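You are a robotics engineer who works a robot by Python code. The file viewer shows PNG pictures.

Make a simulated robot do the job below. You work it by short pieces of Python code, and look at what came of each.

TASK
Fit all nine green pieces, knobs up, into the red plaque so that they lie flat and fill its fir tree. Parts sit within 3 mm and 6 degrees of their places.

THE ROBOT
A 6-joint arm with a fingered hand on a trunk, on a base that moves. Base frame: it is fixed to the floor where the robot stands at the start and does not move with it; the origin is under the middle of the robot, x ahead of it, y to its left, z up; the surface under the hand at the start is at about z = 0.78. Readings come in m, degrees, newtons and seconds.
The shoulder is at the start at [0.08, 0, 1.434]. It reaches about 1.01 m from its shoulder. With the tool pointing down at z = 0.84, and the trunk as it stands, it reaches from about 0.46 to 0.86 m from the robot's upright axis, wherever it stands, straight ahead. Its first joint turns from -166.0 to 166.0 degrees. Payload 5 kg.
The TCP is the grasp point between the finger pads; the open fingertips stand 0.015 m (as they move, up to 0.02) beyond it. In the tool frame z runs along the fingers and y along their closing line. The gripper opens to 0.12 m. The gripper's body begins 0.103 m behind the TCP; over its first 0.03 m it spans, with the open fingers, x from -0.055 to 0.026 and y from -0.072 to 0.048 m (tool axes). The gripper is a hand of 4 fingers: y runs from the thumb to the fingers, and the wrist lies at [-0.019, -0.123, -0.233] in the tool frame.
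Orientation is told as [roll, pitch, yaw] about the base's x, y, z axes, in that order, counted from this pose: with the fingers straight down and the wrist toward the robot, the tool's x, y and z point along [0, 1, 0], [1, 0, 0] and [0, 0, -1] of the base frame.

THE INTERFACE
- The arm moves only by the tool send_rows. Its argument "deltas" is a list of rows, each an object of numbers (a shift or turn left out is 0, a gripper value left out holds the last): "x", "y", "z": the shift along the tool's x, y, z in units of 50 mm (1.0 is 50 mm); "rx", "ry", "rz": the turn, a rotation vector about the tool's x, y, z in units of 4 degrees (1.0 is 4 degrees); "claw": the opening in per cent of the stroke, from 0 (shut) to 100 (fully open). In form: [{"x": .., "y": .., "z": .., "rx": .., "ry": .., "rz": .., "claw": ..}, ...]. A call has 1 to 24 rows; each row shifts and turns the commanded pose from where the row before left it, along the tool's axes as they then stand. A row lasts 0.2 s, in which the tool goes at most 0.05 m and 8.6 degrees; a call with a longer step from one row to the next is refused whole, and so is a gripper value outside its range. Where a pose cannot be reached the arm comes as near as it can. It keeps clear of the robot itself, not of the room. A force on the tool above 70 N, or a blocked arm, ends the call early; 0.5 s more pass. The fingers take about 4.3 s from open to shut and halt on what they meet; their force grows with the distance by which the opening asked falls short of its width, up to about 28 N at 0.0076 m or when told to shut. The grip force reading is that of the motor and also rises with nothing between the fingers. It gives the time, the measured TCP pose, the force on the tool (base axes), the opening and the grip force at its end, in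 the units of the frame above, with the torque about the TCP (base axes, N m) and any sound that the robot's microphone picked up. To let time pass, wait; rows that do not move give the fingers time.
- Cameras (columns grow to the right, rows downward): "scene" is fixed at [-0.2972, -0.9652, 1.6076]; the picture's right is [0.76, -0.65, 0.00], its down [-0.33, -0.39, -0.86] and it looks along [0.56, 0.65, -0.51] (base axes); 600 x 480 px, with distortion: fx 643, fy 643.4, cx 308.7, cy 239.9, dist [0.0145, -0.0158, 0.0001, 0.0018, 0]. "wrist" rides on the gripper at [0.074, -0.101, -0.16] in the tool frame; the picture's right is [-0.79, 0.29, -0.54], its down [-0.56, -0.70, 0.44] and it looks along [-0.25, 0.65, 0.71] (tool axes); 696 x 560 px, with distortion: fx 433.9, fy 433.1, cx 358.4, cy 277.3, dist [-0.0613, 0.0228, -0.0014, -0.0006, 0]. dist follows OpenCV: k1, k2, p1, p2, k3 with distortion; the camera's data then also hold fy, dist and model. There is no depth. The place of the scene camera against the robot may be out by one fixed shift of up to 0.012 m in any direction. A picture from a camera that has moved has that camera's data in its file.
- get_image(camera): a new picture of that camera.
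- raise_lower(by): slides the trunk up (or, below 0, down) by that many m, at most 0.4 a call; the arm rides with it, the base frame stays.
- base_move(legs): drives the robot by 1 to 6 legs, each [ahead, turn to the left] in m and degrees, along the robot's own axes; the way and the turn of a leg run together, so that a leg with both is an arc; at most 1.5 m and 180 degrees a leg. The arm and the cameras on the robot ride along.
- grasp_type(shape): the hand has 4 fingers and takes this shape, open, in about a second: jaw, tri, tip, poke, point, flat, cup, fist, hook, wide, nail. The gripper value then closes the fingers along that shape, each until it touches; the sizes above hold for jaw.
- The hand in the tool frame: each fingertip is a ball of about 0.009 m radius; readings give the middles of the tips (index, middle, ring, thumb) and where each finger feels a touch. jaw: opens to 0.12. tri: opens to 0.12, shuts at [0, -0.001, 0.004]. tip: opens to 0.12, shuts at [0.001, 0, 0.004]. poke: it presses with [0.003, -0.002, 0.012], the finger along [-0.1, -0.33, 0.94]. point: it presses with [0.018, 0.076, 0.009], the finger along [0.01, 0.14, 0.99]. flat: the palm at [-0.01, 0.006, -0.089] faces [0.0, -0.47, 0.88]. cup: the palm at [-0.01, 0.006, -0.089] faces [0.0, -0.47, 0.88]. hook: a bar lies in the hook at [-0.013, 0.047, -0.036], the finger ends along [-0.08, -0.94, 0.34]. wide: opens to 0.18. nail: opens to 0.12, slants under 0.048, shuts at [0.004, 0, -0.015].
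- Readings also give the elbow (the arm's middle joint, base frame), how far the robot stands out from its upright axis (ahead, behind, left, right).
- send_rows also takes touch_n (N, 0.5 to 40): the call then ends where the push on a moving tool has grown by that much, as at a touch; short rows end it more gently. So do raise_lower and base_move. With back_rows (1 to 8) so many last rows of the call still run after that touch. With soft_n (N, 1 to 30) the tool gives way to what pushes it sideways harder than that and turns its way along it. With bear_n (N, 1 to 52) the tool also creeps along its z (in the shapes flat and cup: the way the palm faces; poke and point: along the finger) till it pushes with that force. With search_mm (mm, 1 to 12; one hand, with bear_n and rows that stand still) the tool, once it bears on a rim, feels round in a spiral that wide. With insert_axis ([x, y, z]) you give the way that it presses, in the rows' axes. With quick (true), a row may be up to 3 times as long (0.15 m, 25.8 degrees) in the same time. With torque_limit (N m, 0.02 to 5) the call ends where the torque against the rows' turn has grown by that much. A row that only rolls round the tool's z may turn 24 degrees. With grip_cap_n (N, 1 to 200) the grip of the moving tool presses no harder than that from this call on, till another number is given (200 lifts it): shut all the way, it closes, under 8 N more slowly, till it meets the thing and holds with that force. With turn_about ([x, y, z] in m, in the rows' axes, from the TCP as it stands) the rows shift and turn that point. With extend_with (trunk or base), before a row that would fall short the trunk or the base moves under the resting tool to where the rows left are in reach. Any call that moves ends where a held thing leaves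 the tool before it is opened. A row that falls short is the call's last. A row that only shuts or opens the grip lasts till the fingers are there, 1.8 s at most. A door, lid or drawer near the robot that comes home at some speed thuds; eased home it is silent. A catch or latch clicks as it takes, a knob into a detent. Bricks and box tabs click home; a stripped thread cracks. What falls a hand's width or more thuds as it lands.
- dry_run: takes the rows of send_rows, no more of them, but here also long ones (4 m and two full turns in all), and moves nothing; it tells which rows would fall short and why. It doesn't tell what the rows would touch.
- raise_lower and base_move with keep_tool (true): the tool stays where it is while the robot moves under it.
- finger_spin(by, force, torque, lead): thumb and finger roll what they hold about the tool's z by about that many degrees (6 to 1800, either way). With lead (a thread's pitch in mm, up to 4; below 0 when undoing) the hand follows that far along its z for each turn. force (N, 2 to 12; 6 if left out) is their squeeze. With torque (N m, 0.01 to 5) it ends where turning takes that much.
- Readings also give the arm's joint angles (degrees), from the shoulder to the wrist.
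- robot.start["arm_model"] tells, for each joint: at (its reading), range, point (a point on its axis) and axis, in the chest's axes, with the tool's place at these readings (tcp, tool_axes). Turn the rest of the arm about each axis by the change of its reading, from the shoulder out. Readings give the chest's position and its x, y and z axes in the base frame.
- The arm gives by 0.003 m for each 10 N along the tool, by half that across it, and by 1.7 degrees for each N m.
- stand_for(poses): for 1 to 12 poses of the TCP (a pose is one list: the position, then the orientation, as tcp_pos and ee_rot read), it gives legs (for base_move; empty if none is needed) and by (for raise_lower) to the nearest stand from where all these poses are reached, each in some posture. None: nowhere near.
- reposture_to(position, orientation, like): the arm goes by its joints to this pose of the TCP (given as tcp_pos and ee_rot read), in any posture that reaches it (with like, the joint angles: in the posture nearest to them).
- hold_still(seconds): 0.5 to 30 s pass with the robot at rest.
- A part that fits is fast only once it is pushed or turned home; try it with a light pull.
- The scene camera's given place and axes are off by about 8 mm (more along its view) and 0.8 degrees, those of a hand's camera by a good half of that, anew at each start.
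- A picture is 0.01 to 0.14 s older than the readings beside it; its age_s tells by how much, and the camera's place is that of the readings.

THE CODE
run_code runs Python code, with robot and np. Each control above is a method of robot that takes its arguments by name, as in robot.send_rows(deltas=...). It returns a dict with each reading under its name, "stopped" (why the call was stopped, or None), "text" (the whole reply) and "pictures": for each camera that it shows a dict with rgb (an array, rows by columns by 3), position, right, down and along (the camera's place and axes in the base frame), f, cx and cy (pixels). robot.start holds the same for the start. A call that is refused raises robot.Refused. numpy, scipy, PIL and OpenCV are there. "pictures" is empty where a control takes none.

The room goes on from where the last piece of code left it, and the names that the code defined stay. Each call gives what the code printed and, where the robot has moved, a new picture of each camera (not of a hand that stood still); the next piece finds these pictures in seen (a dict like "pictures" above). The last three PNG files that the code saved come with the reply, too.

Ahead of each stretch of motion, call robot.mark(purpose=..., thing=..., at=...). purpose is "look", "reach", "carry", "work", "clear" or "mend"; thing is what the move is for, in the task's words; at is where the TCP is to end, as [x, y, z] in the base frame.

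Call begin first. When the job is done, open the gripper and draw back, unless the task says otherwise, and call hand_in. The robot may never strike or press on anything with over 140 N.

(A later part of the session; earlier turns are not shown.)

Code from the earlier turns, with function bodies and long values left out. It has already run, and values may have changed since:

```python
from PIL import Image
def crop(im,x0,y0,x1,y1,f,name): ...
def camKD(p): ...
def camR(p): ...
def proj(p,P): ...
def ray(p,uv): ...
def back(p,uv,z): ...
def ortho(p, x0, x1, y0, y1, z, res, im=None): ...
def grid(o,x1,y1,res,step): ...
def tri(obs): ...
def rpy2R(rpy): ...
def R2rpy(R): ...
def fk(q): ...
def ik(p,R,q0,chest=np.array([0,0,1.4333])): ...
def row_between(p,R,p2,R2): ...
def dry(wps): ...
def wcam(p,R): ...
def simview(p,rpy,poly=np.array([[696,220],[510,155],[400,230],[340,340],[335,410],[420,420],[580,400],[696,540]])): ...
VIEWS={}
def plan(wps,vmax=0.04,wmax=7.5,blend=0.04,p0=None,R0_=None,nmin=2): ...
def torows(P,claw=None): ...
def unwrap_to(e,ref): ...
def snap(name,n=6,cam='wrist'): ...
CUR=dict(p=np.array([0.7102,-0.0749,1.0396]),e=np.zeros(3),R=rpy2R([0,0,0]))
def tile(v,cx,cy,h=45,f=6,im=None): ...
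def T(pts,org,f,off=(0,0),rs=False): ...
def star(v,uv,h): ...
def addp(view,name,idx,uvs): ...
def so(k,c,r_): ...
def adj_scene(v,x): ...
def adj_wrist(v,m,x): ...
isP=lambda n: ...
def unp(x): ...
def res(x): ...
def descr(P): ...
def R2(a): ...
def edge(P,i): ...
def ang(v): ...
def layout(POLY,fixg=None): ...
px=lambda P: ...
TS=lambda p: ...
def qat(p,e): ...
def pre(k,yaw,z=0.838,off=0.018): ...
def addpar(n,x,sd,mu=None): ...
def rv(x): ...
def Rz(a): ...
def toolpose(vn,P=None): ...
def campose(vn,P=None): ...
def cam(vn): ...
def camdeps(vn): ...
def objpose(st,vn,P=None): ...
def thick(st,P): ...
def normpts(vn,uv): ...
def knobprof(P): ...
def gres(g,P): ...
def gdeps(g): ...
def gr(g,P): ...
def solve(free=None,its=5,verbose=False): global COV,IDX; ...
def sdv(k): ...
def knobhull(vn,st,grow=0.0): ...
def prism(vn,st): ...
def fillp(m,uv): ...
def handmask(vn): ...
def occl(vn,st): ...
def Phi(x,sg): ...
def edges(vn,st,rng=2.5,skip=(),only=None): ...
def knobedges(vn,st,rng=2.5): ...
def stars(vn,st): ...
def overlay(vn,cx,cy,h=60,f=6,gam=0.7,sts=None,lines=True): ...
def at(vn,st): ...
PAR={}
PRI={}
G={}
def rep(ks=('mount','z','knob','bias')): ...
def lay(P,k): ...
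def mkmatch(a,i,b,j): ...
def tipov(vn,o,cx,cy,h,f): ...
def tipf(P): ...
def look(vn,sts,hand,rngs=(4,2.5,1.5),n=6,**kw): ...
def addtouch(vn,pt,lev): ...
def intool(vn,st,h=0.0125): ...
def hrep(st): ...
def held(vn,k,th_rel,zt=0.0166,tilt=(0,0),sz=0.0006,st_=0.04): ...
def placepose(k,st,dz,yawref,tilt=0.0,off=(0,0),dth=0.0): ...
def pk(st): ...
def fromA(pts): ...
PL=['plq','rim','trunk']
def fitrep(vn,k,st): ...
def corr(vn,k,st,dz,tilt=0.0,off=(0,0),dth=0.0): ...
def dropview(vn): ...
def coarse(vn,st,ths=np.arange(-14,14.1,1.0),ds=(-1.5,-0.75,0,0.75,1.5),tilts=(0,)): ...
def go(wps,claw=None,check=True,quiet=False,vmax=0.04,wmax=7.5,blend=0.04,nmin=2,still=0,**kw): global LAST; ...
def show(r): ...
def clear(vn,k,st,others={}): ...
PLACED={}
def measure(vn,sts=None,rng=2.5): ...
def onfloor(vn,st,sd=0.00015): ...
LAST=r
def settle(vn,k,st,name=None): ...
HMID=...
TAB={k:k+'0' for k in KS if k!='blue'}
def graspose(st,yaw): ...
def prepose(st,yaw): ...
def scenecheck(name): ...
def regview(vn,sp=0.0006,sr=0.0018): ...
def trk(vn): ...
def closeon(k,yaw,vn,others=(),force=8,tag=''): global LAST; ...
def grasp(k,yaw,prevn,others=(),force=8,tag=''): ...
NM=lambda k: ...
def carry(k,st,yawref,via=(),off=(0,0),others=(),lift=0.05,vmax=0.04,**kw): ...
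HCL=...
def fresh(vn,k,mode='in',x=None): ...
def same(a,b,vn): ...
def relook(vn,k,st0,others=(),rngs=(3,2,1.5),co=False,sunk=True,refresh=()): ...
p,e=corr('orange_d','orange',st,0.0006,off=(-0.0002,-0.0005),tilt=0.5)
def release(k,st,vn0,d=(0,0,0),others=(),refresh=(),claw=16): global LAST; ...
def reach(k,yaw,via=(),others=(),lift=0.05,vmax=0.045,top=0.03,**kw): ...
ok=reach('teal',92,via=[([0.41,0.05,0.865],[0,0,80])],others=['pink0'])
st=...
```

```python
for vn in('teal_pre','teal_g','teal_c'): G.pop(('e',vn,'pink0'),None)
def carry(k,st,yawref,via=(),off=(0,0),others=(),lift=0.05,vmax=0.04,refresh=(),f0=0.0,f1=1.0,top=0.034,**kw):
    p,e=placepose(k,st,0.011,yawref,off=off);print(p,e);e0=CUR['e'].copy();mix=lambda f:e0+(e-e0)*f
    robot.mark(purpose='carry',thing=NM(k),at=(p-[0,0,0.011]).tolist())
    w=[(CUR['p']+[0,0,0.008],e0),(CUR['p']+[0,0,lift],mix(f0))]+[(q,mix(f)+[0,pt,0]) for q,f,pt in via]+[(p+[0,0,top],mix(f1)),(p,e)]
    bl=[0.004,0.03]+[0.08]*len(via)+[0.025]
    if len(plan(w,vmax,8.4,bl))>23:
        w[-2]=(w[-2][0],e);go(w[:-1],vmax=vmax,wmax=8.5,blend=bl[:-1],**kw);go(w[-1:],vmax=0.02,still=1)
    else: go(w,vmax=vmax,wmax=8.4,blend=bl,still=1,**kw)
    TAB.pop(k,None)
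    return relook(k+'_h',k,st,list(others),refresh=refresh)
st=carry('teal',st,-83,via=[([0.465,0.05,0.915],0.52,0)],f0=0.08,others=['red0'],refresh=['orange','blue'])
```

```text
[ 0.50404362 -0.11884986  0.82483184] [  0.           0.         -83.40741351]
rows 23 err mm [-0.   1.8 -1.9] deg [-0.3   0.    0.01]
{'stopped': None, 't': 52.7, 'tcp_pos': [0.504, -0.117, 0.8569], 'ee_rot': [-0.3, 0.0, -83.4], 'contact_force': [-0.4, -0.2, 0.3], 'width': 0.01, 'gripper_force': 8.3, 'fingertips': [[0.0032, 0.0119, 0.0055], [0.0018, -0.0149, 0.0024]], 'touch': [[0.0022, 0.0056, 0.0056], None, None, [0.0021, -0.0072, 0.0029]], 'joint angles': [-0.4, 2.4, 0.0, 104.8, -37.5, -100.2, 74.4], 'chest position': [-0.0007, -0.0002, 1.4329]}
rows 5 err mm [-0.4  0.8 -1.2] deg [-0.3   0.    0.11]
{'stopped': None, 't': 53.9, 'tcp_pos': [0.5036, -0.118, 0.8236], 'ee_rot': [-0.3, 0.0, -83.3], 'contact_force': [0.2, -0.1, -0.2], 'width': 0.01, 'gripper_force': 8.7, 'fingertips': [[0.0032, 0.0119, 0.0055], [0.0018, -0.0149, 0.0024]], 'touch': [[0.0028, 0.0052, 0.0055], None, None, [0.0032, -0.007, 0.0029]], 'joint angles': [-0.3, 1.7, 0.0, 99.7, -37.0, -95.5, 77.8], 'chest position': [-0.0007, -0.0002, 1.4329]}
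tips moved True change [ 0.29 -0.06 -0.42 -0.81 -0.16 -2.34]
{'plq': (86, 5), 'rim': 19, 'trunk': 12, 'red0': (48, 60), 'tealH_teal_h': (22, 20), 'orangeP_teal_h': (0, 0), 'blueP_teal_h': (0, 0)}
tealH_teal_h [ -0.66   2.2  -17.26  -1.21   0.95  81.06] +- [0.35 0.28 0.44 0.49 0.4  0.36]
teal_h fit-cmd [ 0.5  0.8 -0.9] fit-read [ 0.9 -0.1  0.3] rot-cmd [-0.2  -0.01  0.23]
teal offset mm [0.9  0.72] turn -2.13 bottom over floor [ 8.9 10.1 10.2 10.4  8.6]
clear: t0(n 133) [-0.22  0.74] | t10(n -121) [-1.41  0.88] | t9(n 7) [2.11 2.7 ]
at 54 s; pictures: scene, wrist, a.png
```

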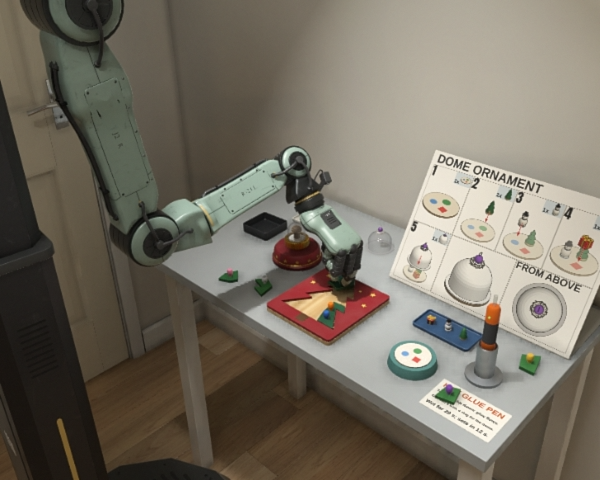

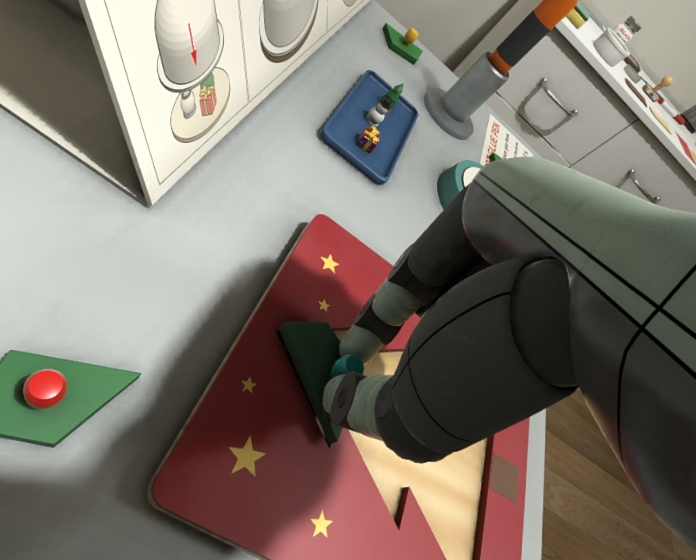

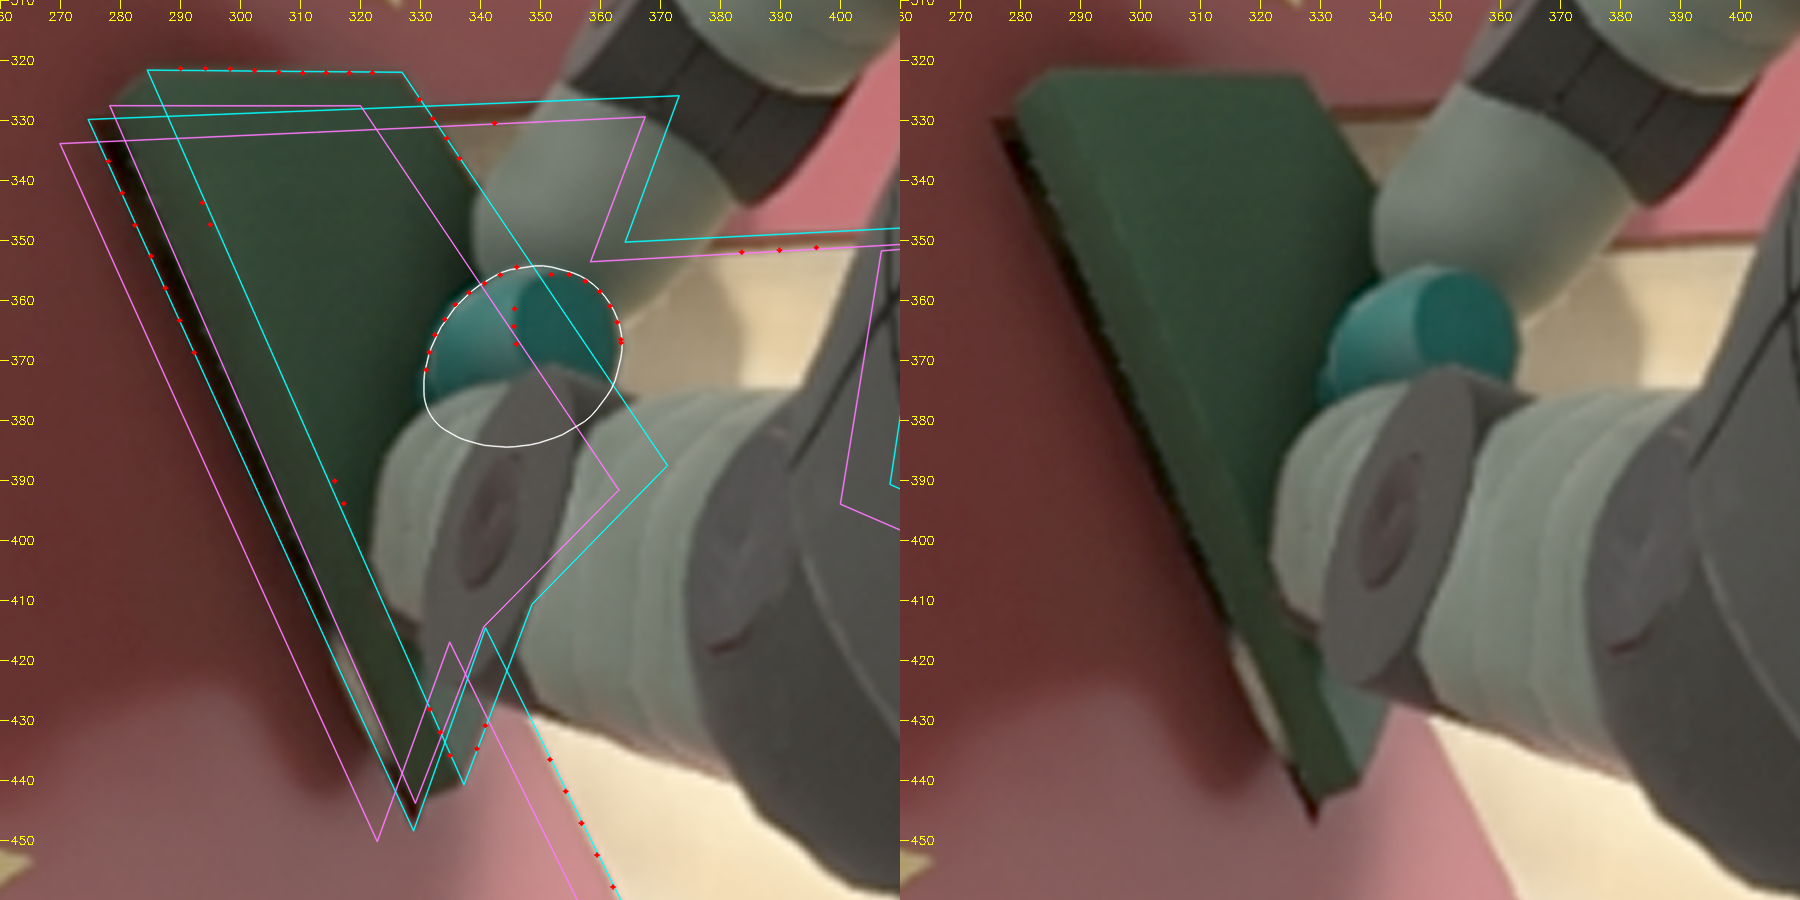

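```python
PRI['p:'+st][1][2]=0.0003
VIEWS['teal_h']['sts'].append('yellow0')
for rng in (3,1.5): print(measure('teal_h',['yellow0'],rng));solve(its=3)
hrep(st);fitrep('teal_h','teal',st);rep(('mount','z','gap'))
def relook(vn,k,st0,others=(),rngs=(3,2,1.5),co=False,sunk=True,refresh=(),sz=0.0004):
    v=look(vn,PL+list(others)+[x for x in PLACED.values() if x not in others],[HCL],sunk=sunk);x=PAR['p:'+st0].copy();st=held(vn,k,x[5],zt=-x[2],sz=sz,st_=0.06);PAR['p:'+st][:]=x
    v0=VIEWS[st0.split('H_')[1]];moved=np.abs(v['tips'][[0,3]]-v0['tips'][[0,3]]).max()>0.00025
    old={kk:PLACED[kk] for kk in refresh}
    for kk in refresh: fresh(vn,kk)
    measure(vn,PL,4);solve(['v:'+vn])
    if co: coarse(vn,st)
    for rng in ((4.5,4) if moved else ())+tuple(rngs): o=measure(vn,rng=rng);solve(['v:'+vn,'p:'+st]+['p:'+PLACED[kk] for kk in refresh])
    seen_=[]
    for kk in refresh:
        if sum(o[PLACED[kk]])>14: seen_.append(kk)
        else:
            for t_ in 'ek': G.pop((t_,vn,PLACED[kk]),None)
            v['sts'].remove(PLACED[kk]);PAR.pop('p:'+PLACED[kk]);PLACED[kk]=old[kk];v['sts'].append(old[kk])
    d=(PAR['p:'+st]-PAR['p:'+st0])*[1e3,1e3,1e3,57.3,57.3,57.3];print('tips moved',moved,'change',d.round(2))
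    if not moved and abs(d[3:]).max()<2.0: same(st,st0,vn)
    solve(its=3);print(o);hrep(st);trk(vn);fitrep(vn,k,st);clear(vn,k,st,PLACED)
    for kk in seen_: fitrep(vn,kk,PLACED[kk])
    Image.fromarray(np.hstack([overlay(vn,335,385,75,6,0.6),overlay(vn,335,385,75,6,0.6,lines=False)])).save('a.png');return st
p,e=corr('teal_h','teal',st,0.0072,tilt=0.8);print(p-CUR['p'],e-CUR['e'])
r=go([(p,e)],vmax=0.004,wmax=3,still=2)
st=relook('teal_h2','teal',st,['red0'])
```

```text
{'yellow0': (15, 16)}
{'yellow0': (15, 17)}
tealH_teal_h [ -0.79   2.26 -17.03  -1.29   1.03  81.  ] +- [0.29 0.25 0.26 0.47 0.39 0.35]
teal offset mm [0.92 0.83] turn -2.19 bottom over floor [ 9.  10.3 10.3 10.6  8.7]
mount [ 1.32 -0.91 -2.51  3.19 -0.45  1.21] +- [0.24 0.23 0.25 0.65 0.63 0.67]
z [779.39   7.69  10.    15.96] +- [0.24 0.04 0.08 0.08]
gap [0.98 0.67] +- [0.09 0.06]
[-0.00148623 -0.0006886  -0.00265469] [ 1.23445659 -0.76706513  2.17544804]
rows 5 err mm [-0.5  1.8 -1.3] deg [-0.43  0.17 -0.27]
{'stopped': None, 't': 55.0, 'tcp_pos': [0.5021, -0.1177, 0.8209], 'ee_rot': [0.8, -0.6, -81.5], 'contact_force': [0.7, 0.4, -0.5], 'mean force': [-0.22, -0.22, 0.18], 'width': 0.01, 'gripper_force': 7.8, 'fingertips': [[0.0032, 0.0119, 0.0055], [0.0018, -0.0149, 0.0024]], 'touch': [[0.0032, 0.0046, 0.005], None, None, [0.0009, -0.0073, 0.003]], 'joint angles': [-0.4, 0.1, 0.0, 100.9, -37.2, -93.0, 77.4], 'chest position': [-0.0007, -0.0002, 1.4329]}
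tips moved False change [-0.03 -0.01 -0.01  0.1  -0.21  0.09]
{'plq': (83, 5), 'rim': 13, 'trunk': 13, 'red0': (46, 61), 'blueP_teal_h': (0, 0), 'orangeP_teal_h': (0, 0), 'tealH_teal_h2': (32, 20)}
tealH_teal_h2 [ -0.88   2.34 -17.04  -1.21   0.89  81.05] +- [0.25 0.22 0.21 0.39 0.32 0.28]
teal_h2 fit-cmd [ 0.2  1.4 -0.3] fit-read [ 0.7 -0.5  1. ] rot-cmd [-0.24  0.09 -0.06]
teal offset mm [-0.12  0.77] turn -0.24 bottom over floor [7.7 7.9 7.9 8.  7.7]
clear: t0(n 133) [1.19 1.37] | t10(n -121) [-0.    0.25] | t9(n 7) [0.69 0.75]
at 55 s; pictures: scene, wrist, a.png
```

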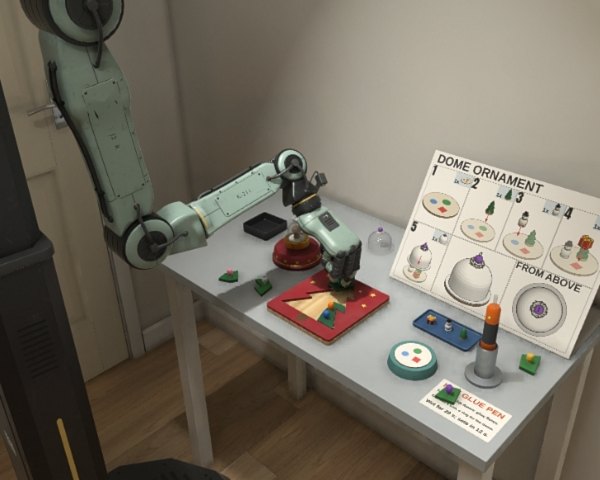

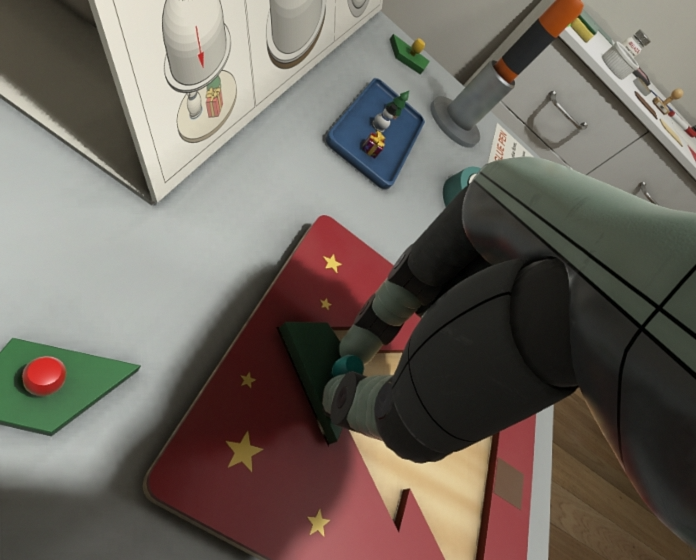

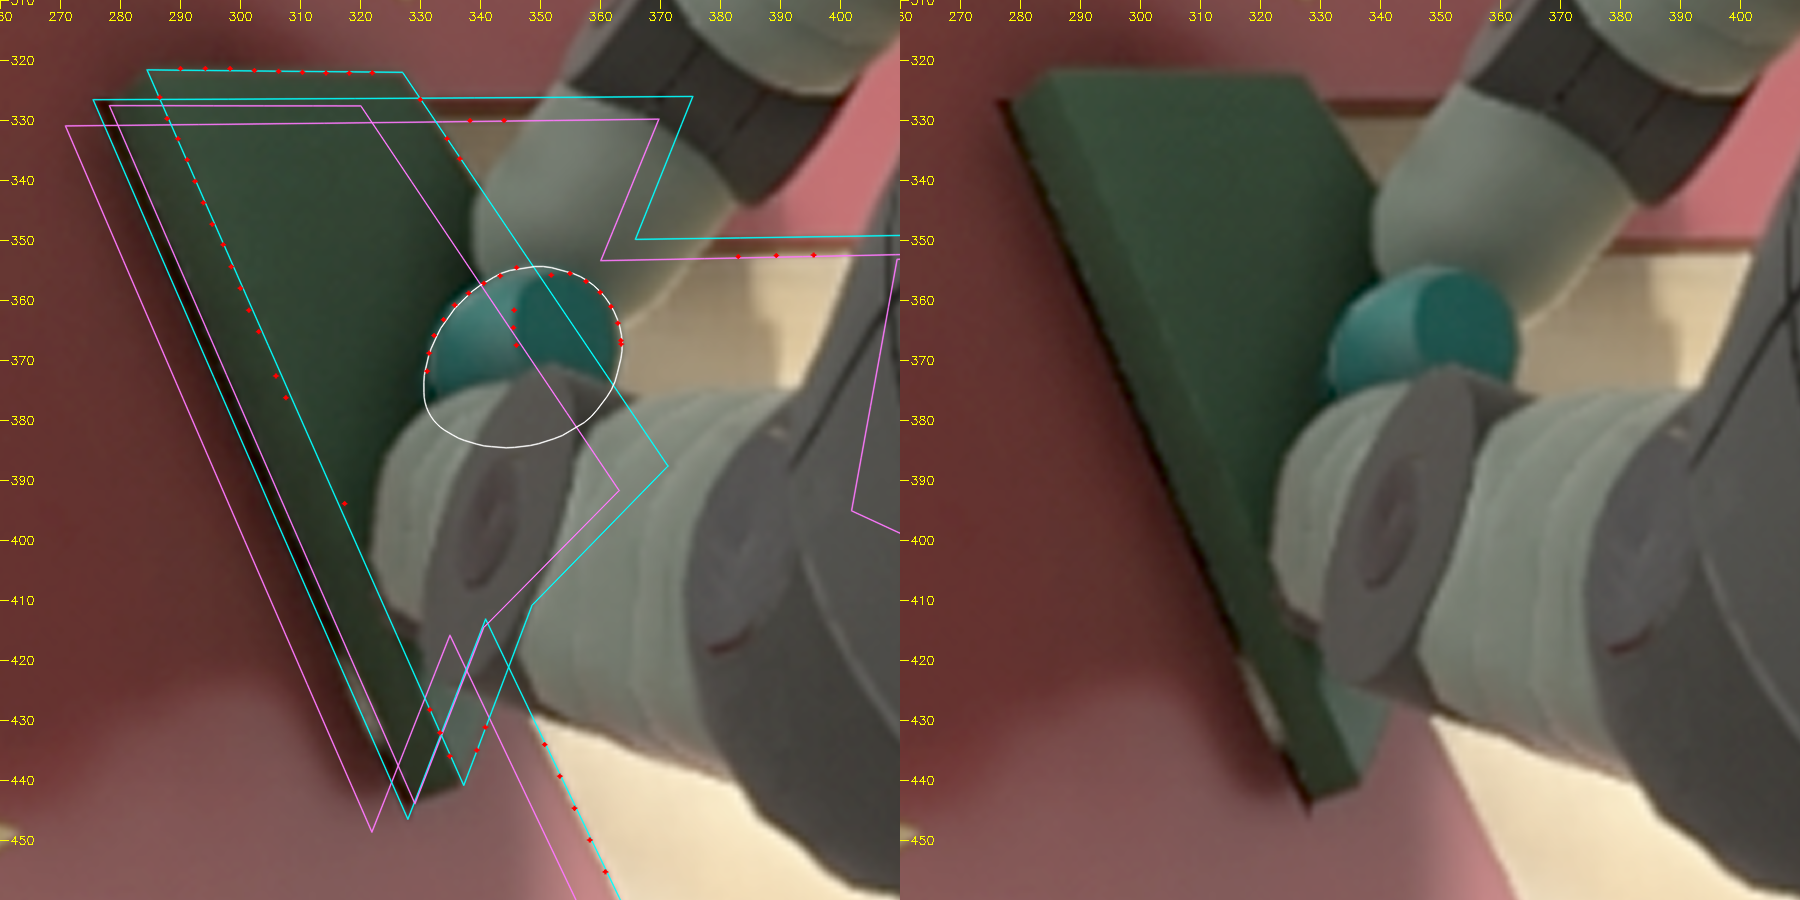

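```python
def insert(k,st,vn0,vn,off=(0,0),dth=0,z1=None,z2=0.0008,tilt=0.8,others=(),refresh=(),off2=None):
    zb=(prism(vn0,st)[1][:,2].mean()-PAR['z'][0]-PAR['z'][2]);z1=zb-0.0004 if z1 is None else z1
    p,e=corr(vn0,k,st,z1,off=np.array(off)*1e-3,tilt=tilt,dth=dth);print((p-CUR['p'])*1e3,e-CUR['e'])
    w=[(p,e),(p-[0,0,z1-z2],e)]
    if off2 is not None: w=[(p,e),(p-[0,0,z1-0.003],e),(p-[0,0,z1-z2]+np.r_[np.array(off2)-off,0]*1e-3,e)]
    go(w,vmax=0.003,wmax=1.5,blend=0.0004,still=1,touch_n=3)
    return relook(vn,k,st,others,refresh=refresh)
st=insert('teal',st,'teal_h2','teal_d',others=['red0'])
```

```text
[ 0.09453682 -0.74895051 -0.40314049] [-0.02429652 -0.03650114  0.2413275 ]
rows 6 err mm [ 0.9  1.  -0.7] deg [-0.31  0.1  -0.01]
{'stopped': None, 't': 56.4, 'tcp_pos': [0.5036, -0.1193, 0.8144], 'ee_rot': [0.9, -0.7, -81.0], 'contact_force': [0.4, -0.1, -0.4], 'width': 0.01, 'gripper_force': 8.2, 'fingertips': [[0.0032, 0.0119, 0.0055], [0.0018, -0.0149, 0.0024]], 'touch': [[0.0029, 0.0054, 0.0049], None, None, [0.0024, -0.0068, 0.0031]], 'joint angles': [-0.2, 0.0, 0.0, 99.9, -37.0, -91.6, 77.6], 'chest position': [-0.0006, -0.0001, 1.4329]}
tips moved False change [ 0.01 -0.06 -0.12  0.07  0.21 -0.35]
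{'plq': (82, 5), 'rim': 15, 'trunk': 13, 'red0': (47, 64), 'blueP_teal_h': (0, 0), 'orangeP_teal_h': (0, 0), 'tealH_teal_d': (39, 21)}
tealH_teal_d [ -0.92   2.26 -17.1   -1.09   1.01  80.77] +- [0.24 0.2  0.2  0.36 0.29 0.26]
teal_d fit-cmd [ 0.3  0.9 -0.4] fit-read [-0.6 -0.1  0.4] rot-cmd [-0.2   0.09  0.16]
teal offset mm [ 0.01 -0.32] turn -0.06 bottom over floor [0.5 0.6 0.7 0.8 0.5]
clear: t0(n 133) [0.37 0.5 ] | t10(n -121) [0.95 1.  ] | t9(n 7) [0.65 0.65]
at 56 s; pictures: scene, wrist, a.png
```

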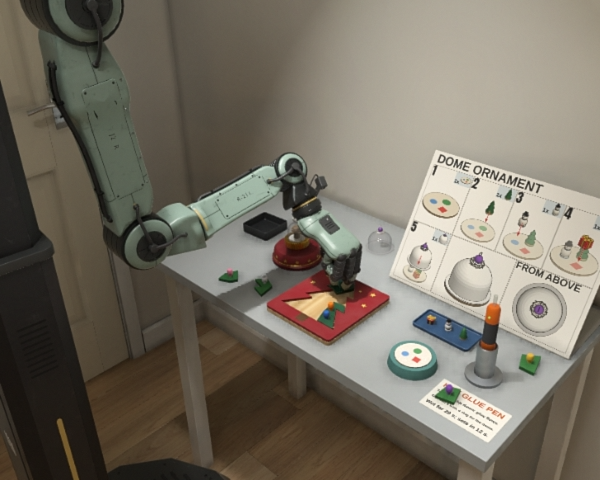

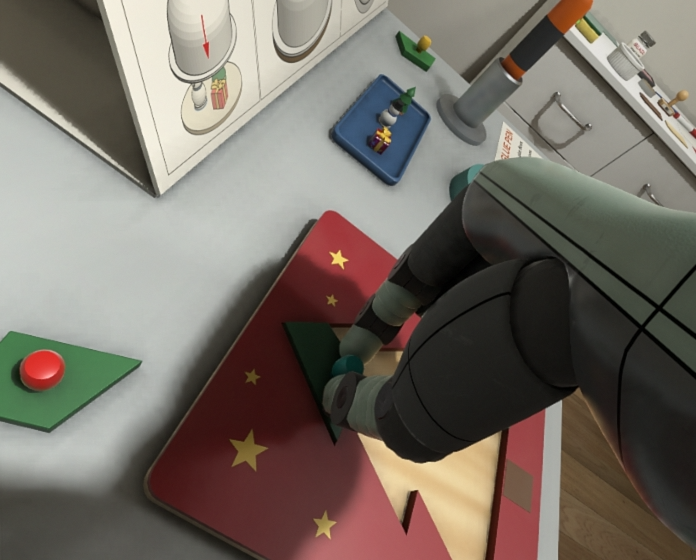

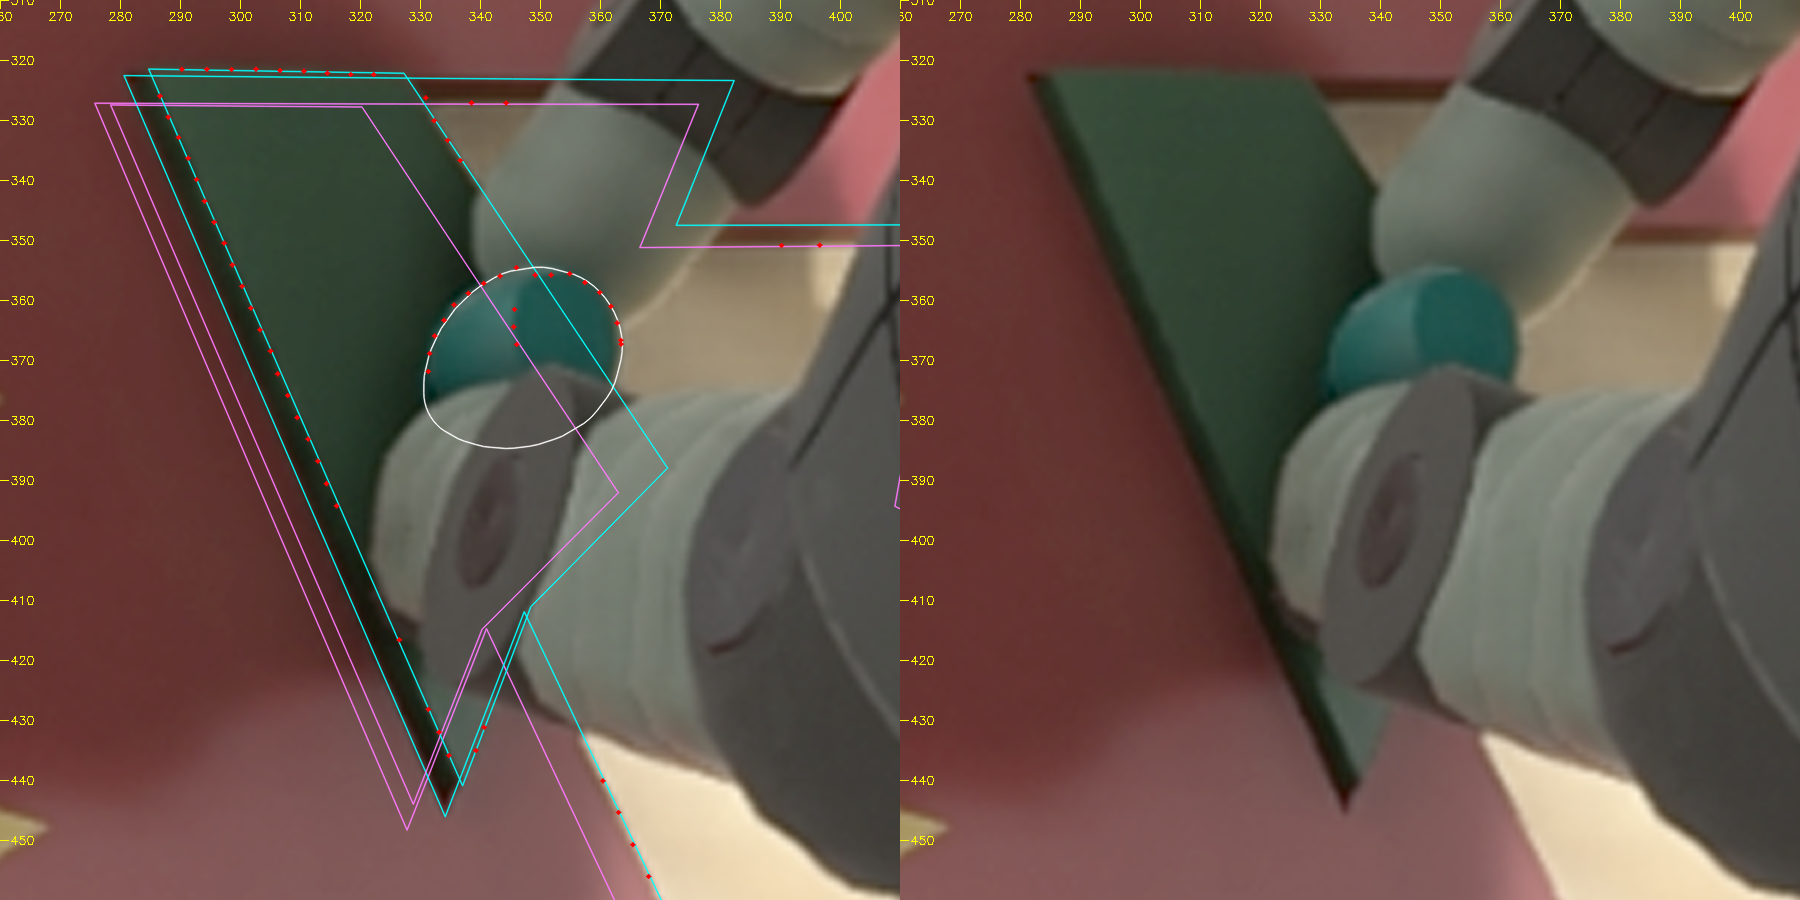

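```python
release('teal',st,'teal_d',(0.4,0.5,0),['red0'])
```

```text
{'stopped': None, 't': 58.7, 'tcp_pos': [0.5028, -0.1172, 0.8154], 'ee_rot': [0.9, -0.7, -81.0], 'contact_force': [0.0, 0.4, -0.7], 'mean force': [0.16, -0.04, 0.04], 'width': 0.0202, 'gripper_force': 0.1, 'fingertips': [[0.0023, 0.0178, 0.0047], [-0.0002, -0.0202, 0.0031]], 'joint angles': [-0.3, 0.0, 0.0, 99.7, -37.1, -91.7, 77.7], 'chest position': [-0.0006, -0.0001, 1.4329]}
{'plq': (75, 5), 'rim': 15, 'trunk': 13, 'red0': (49, 64), 'blueP_teal_h': (0, 0), 'orangeP_teal_h': (0, 0), 'tealP': (22, 27)}
teal offset mm [0.08 0.65] turn -0.33 bottom over floor [-0. -0. -0. -0. -0.]
clear: t0(n 133) [0.93 1.18] | t10(n -121) [-0.04  0.31] | t9(n 7) [0.9  0.98]
at 59 s; pictures: scene, wrist, a.png
```

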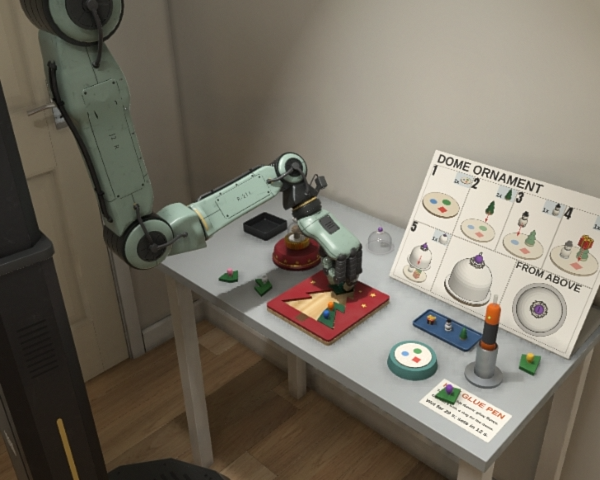

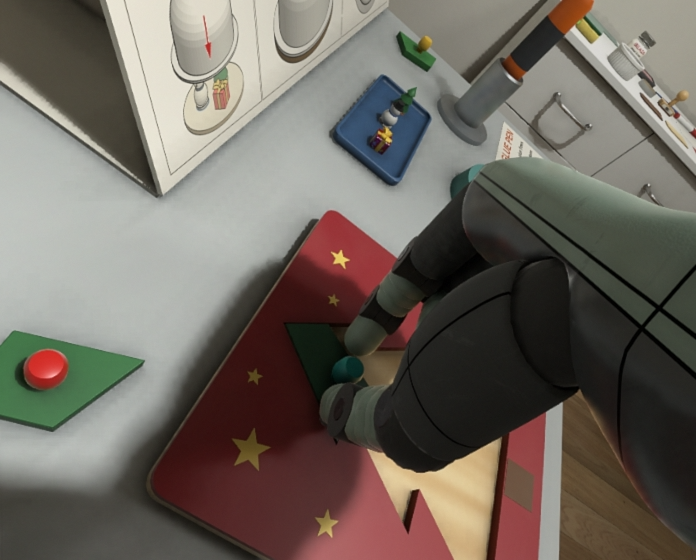

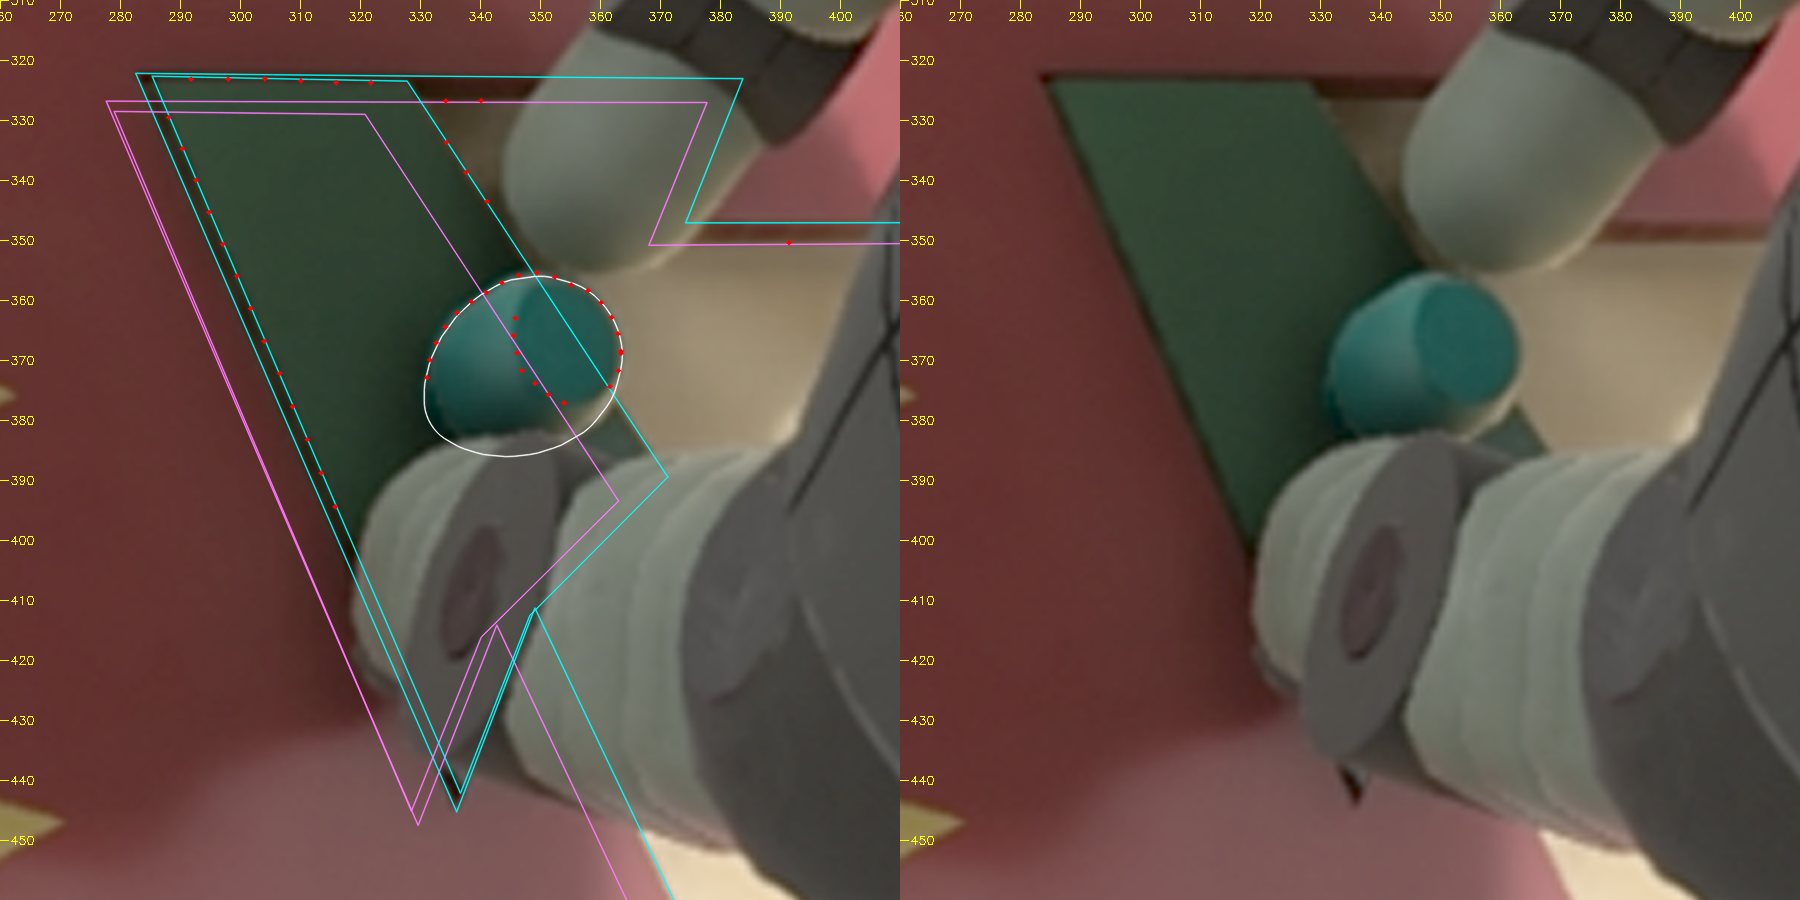

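```python
ok=reach('grey',-70,others=PL+['pink0']+list(PLACED.values()),lift=0.045,top=0.025,vmax=0.035)
if ok: st=grasp('grey',-70,'grey_pre',PL+['pink0'])
```

```text
rows 10 err mm [0.  1.9 0.2] deg [0. 0. 0.]
{'stopped': None, 't': 61.0, 'tcp_pos': [0.3919, 0.0176, 0.8285], 'ee_rot': [0.0, 0.0, -70.0], 'contact_force': [-0.2, 0.1, -0.1], 'width': 0.0202, 'gripper_force': 0.0, 'fingertips': [[0.0023, 0.0178, 0.0047], [-0.0002, -0.0202, 0.0031]], 'joint angles': [-26.6, -13.7, 0.0, 115.7, -37.9, -103.4, 87.8], 'chest position': [-0.0008, -0.0001, 1.4329]}
{'grey0': (29, 38), 'plq': (34, 6), 'rim': 62, 'trunk': 0, 'pink0': (22, 11), 'blueP_teal_h': (0, 0), 'orangeP_teal_h': (11, 22), 'tealP': (19, 27)}
grey_pre fit-cmd [ 0.4  1.5 -0.1] fit-read [ 0.3 -0.4 -0.3] rot-cmd [-0.07 -0.06  0.06]
rows 6 err mm [ 0.5  1.3 -0.2] deg [0.  0.1 0. ]
{'stopped': None, 't': 62.7, 'tcp_pos': [0.3998, 0.0194, 0.8039], 'ee_rot': [0.0, 0.1, -70.0], 'contact_force': [0.4, -0.4, 0.5], 'width': 0.0202, 'gripper_force': 0.0, 'fingertips': [[0.0023, 0.0178, 0.0047], [-0.0002, -0.0202, 0.0031]], 'joint angles': [-26.3, -12.8, 0.0, 110.9, -37.4, -100.2, 90.0], 'chest position': [-0.0008, -0.0002, 1.4329]}
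{'grey0': (19, 26), 'plq': (50, 6), 'rim': 62, 'trunk': 0, 'pink0': (20, 0)} [1.43 0.25 4.31]
grey_g fit-cmd [ 0.4  1.2 -0.2] fit-read [-0.1 -0.1 -0. ] rot-cmd [-0.01  0.06  0.09]
[0. 0. 0.]
{'stopped': None, 't': 64.4, 'tcp_pos': [0.3998, 0.0195, 0.8039], 'ee_rot': [0.0, 0.1, -70.0], 'contact_force': [0.3, 0.3, 0.8], 'mean force': [0.14, -0.24, 0.19], 'width': 0.01, 'gripper_force': 8.2, 'fingertips': [[0.0032, 0.0126, 0.0044], [0.0014, -0.015, 0.0033]], 'touch': [[0.0019, 0.0048, 0.0053], None, None, [0.0019, -0.007, 0.0025]], 'joint angles': [-26.3, -12.8, 0.0, 110.9, -37.4, -100.2, 90.0], 'chest position': [-0.0007, -0.0001, 1.4329]}
{'plq': (46, 6), 'rim': 51, 'trunk': 0, 'pink0': (20, 0), 'greyH_grey_c': (33, 18)}
greyH_grey_c [ -1.31   1.38 -16.42  -1.2    1.04 -73.82] +- [0.26 0.2  0.38 0.53 0.34 0.35]
turned by -0.12682556372593012
at 64 s; pictures: scene, wrist, b.png, a.png
```

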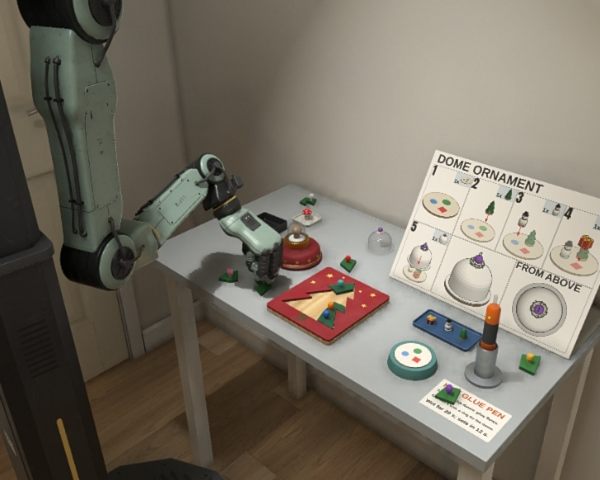

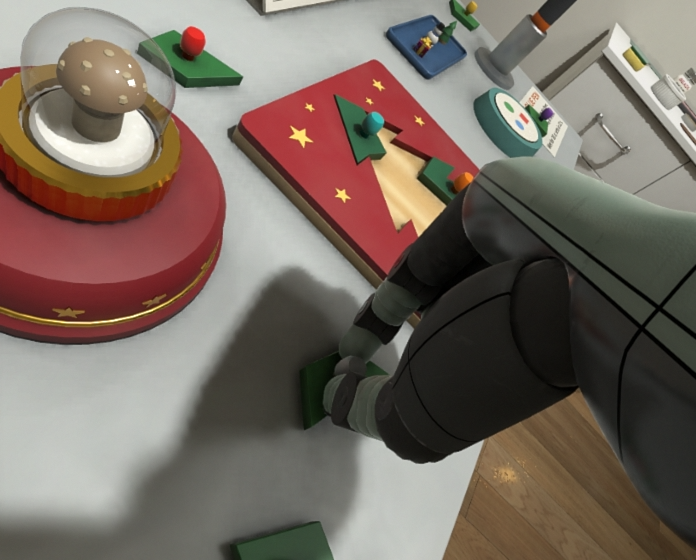

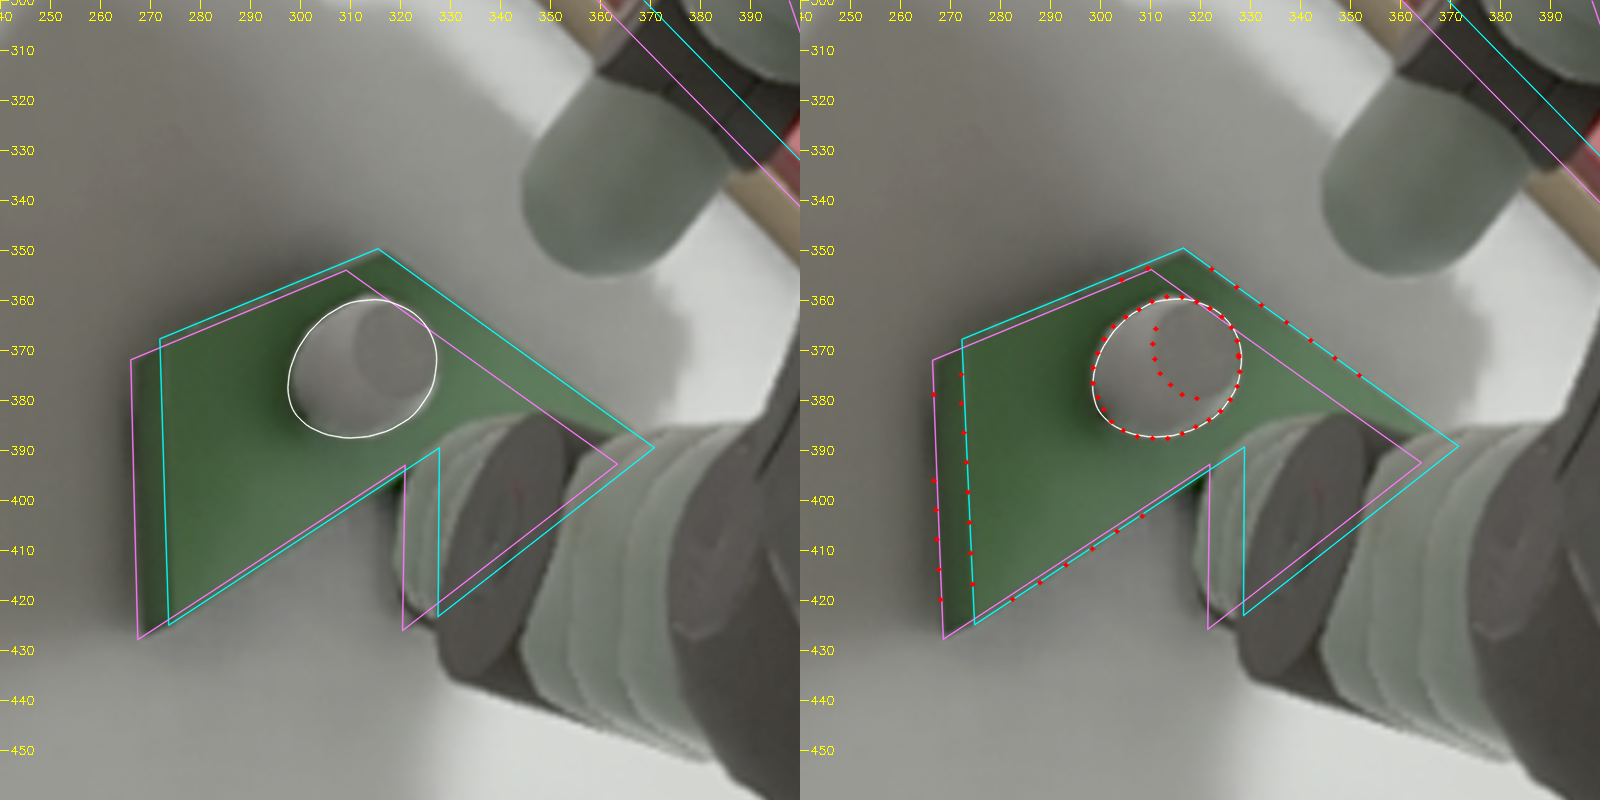

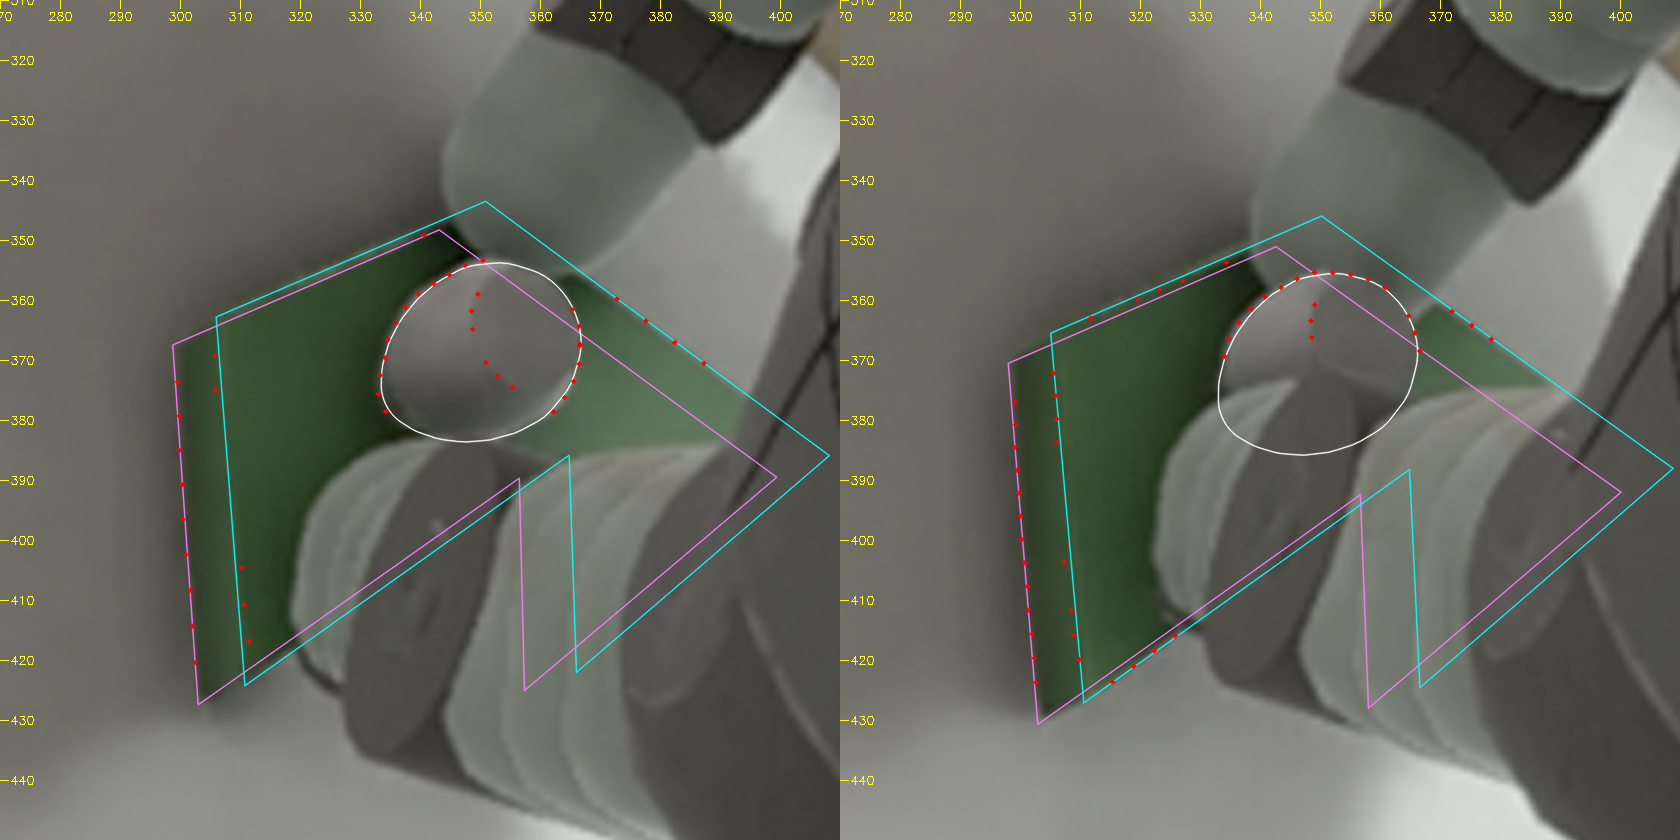

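```python
st=carry('grey',st,74,via=[([0.47,-0.06,0.86],0.3,0)],f0=0.0,others=['pink0'],refresh=['orange','blue','teal'],off=(0,0.0002))
```

```text
[ 0.48172133 -0.14440574  0.82438349] [ 0.          0.         73.81407771]
rows 22 err mm [ 1.9  2.  -0.1] deg [ 0.   -0.3   0.59]
{'stopped': None, 't': 68.9, 'tcp_pos': [0.4836, -0.1424, 0.8243], 'ee_rot': [0.0, -0.3, 74.4], 'contact_force': [-0.7, 0.7, -0.8], 'width': 0.0106, 'gripper_force': 7.5, 'fingertips': [[0.0032, 0.0126, 0.0044], [0.0014, -0.015, 0.0033]], 'touch': [[0.0021, 0.005, 0.0054], None, None, [0.0021, -0.0074, 0.0026]], 'joint angles': [34.6, 13.0, 0.0, 85.5, 37.1, -108.2, -99.9], 'chest position': [-0.0006, -0.0001, 1.4329]}
tips moved False change [ 0.13  0.36 -0.    1.46  0.68 -2.56]
{'plq': (114, 2), 'rim': 67, 'trunk': 25, 'pink0': (29, 27), 'greyH_grey_h': (24, 19), 'orangeP_grey_h': (50, 43), 'blueP_grey_h': (48, 50), 'tealP_grey_h': (5, 8)}
greyH_grey_h [ -1.26   1.78 -16.4    0.04   1.75 -76.37] +- [0.25 0.2  0.31 0.52 0.41 0.34]
grey_h fit-cmd [0.8 1.5 1.2] fit-read [-1.1 -0.5  1.2] rot-cmd [ 0.17 -0.27  0.58]
grey offset mm [0.19 1.47] turn -1.97 bottom over floor [13.  12.4 11.8 11.7 12.6 12.2]
clear: t0(n 133) [0.59 1.78] | t1(n 6) [0.49 1.11] | t2(n 132) [1.45 2.78] | orange0(n 12) [1.44 2.43] | teal0(n -110) [-0.2   1.15]
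orange offset mm [-0.47 -0.52] turn 0.21 bottom over floor [0. 0. 0. 0. 0. 0.]
blue offset mm [-0.06  0.36] turn -0.30 bottom over floor [0. 0. 0. 0.]
at 69 s; pictures: scene, wrist, a.png
```

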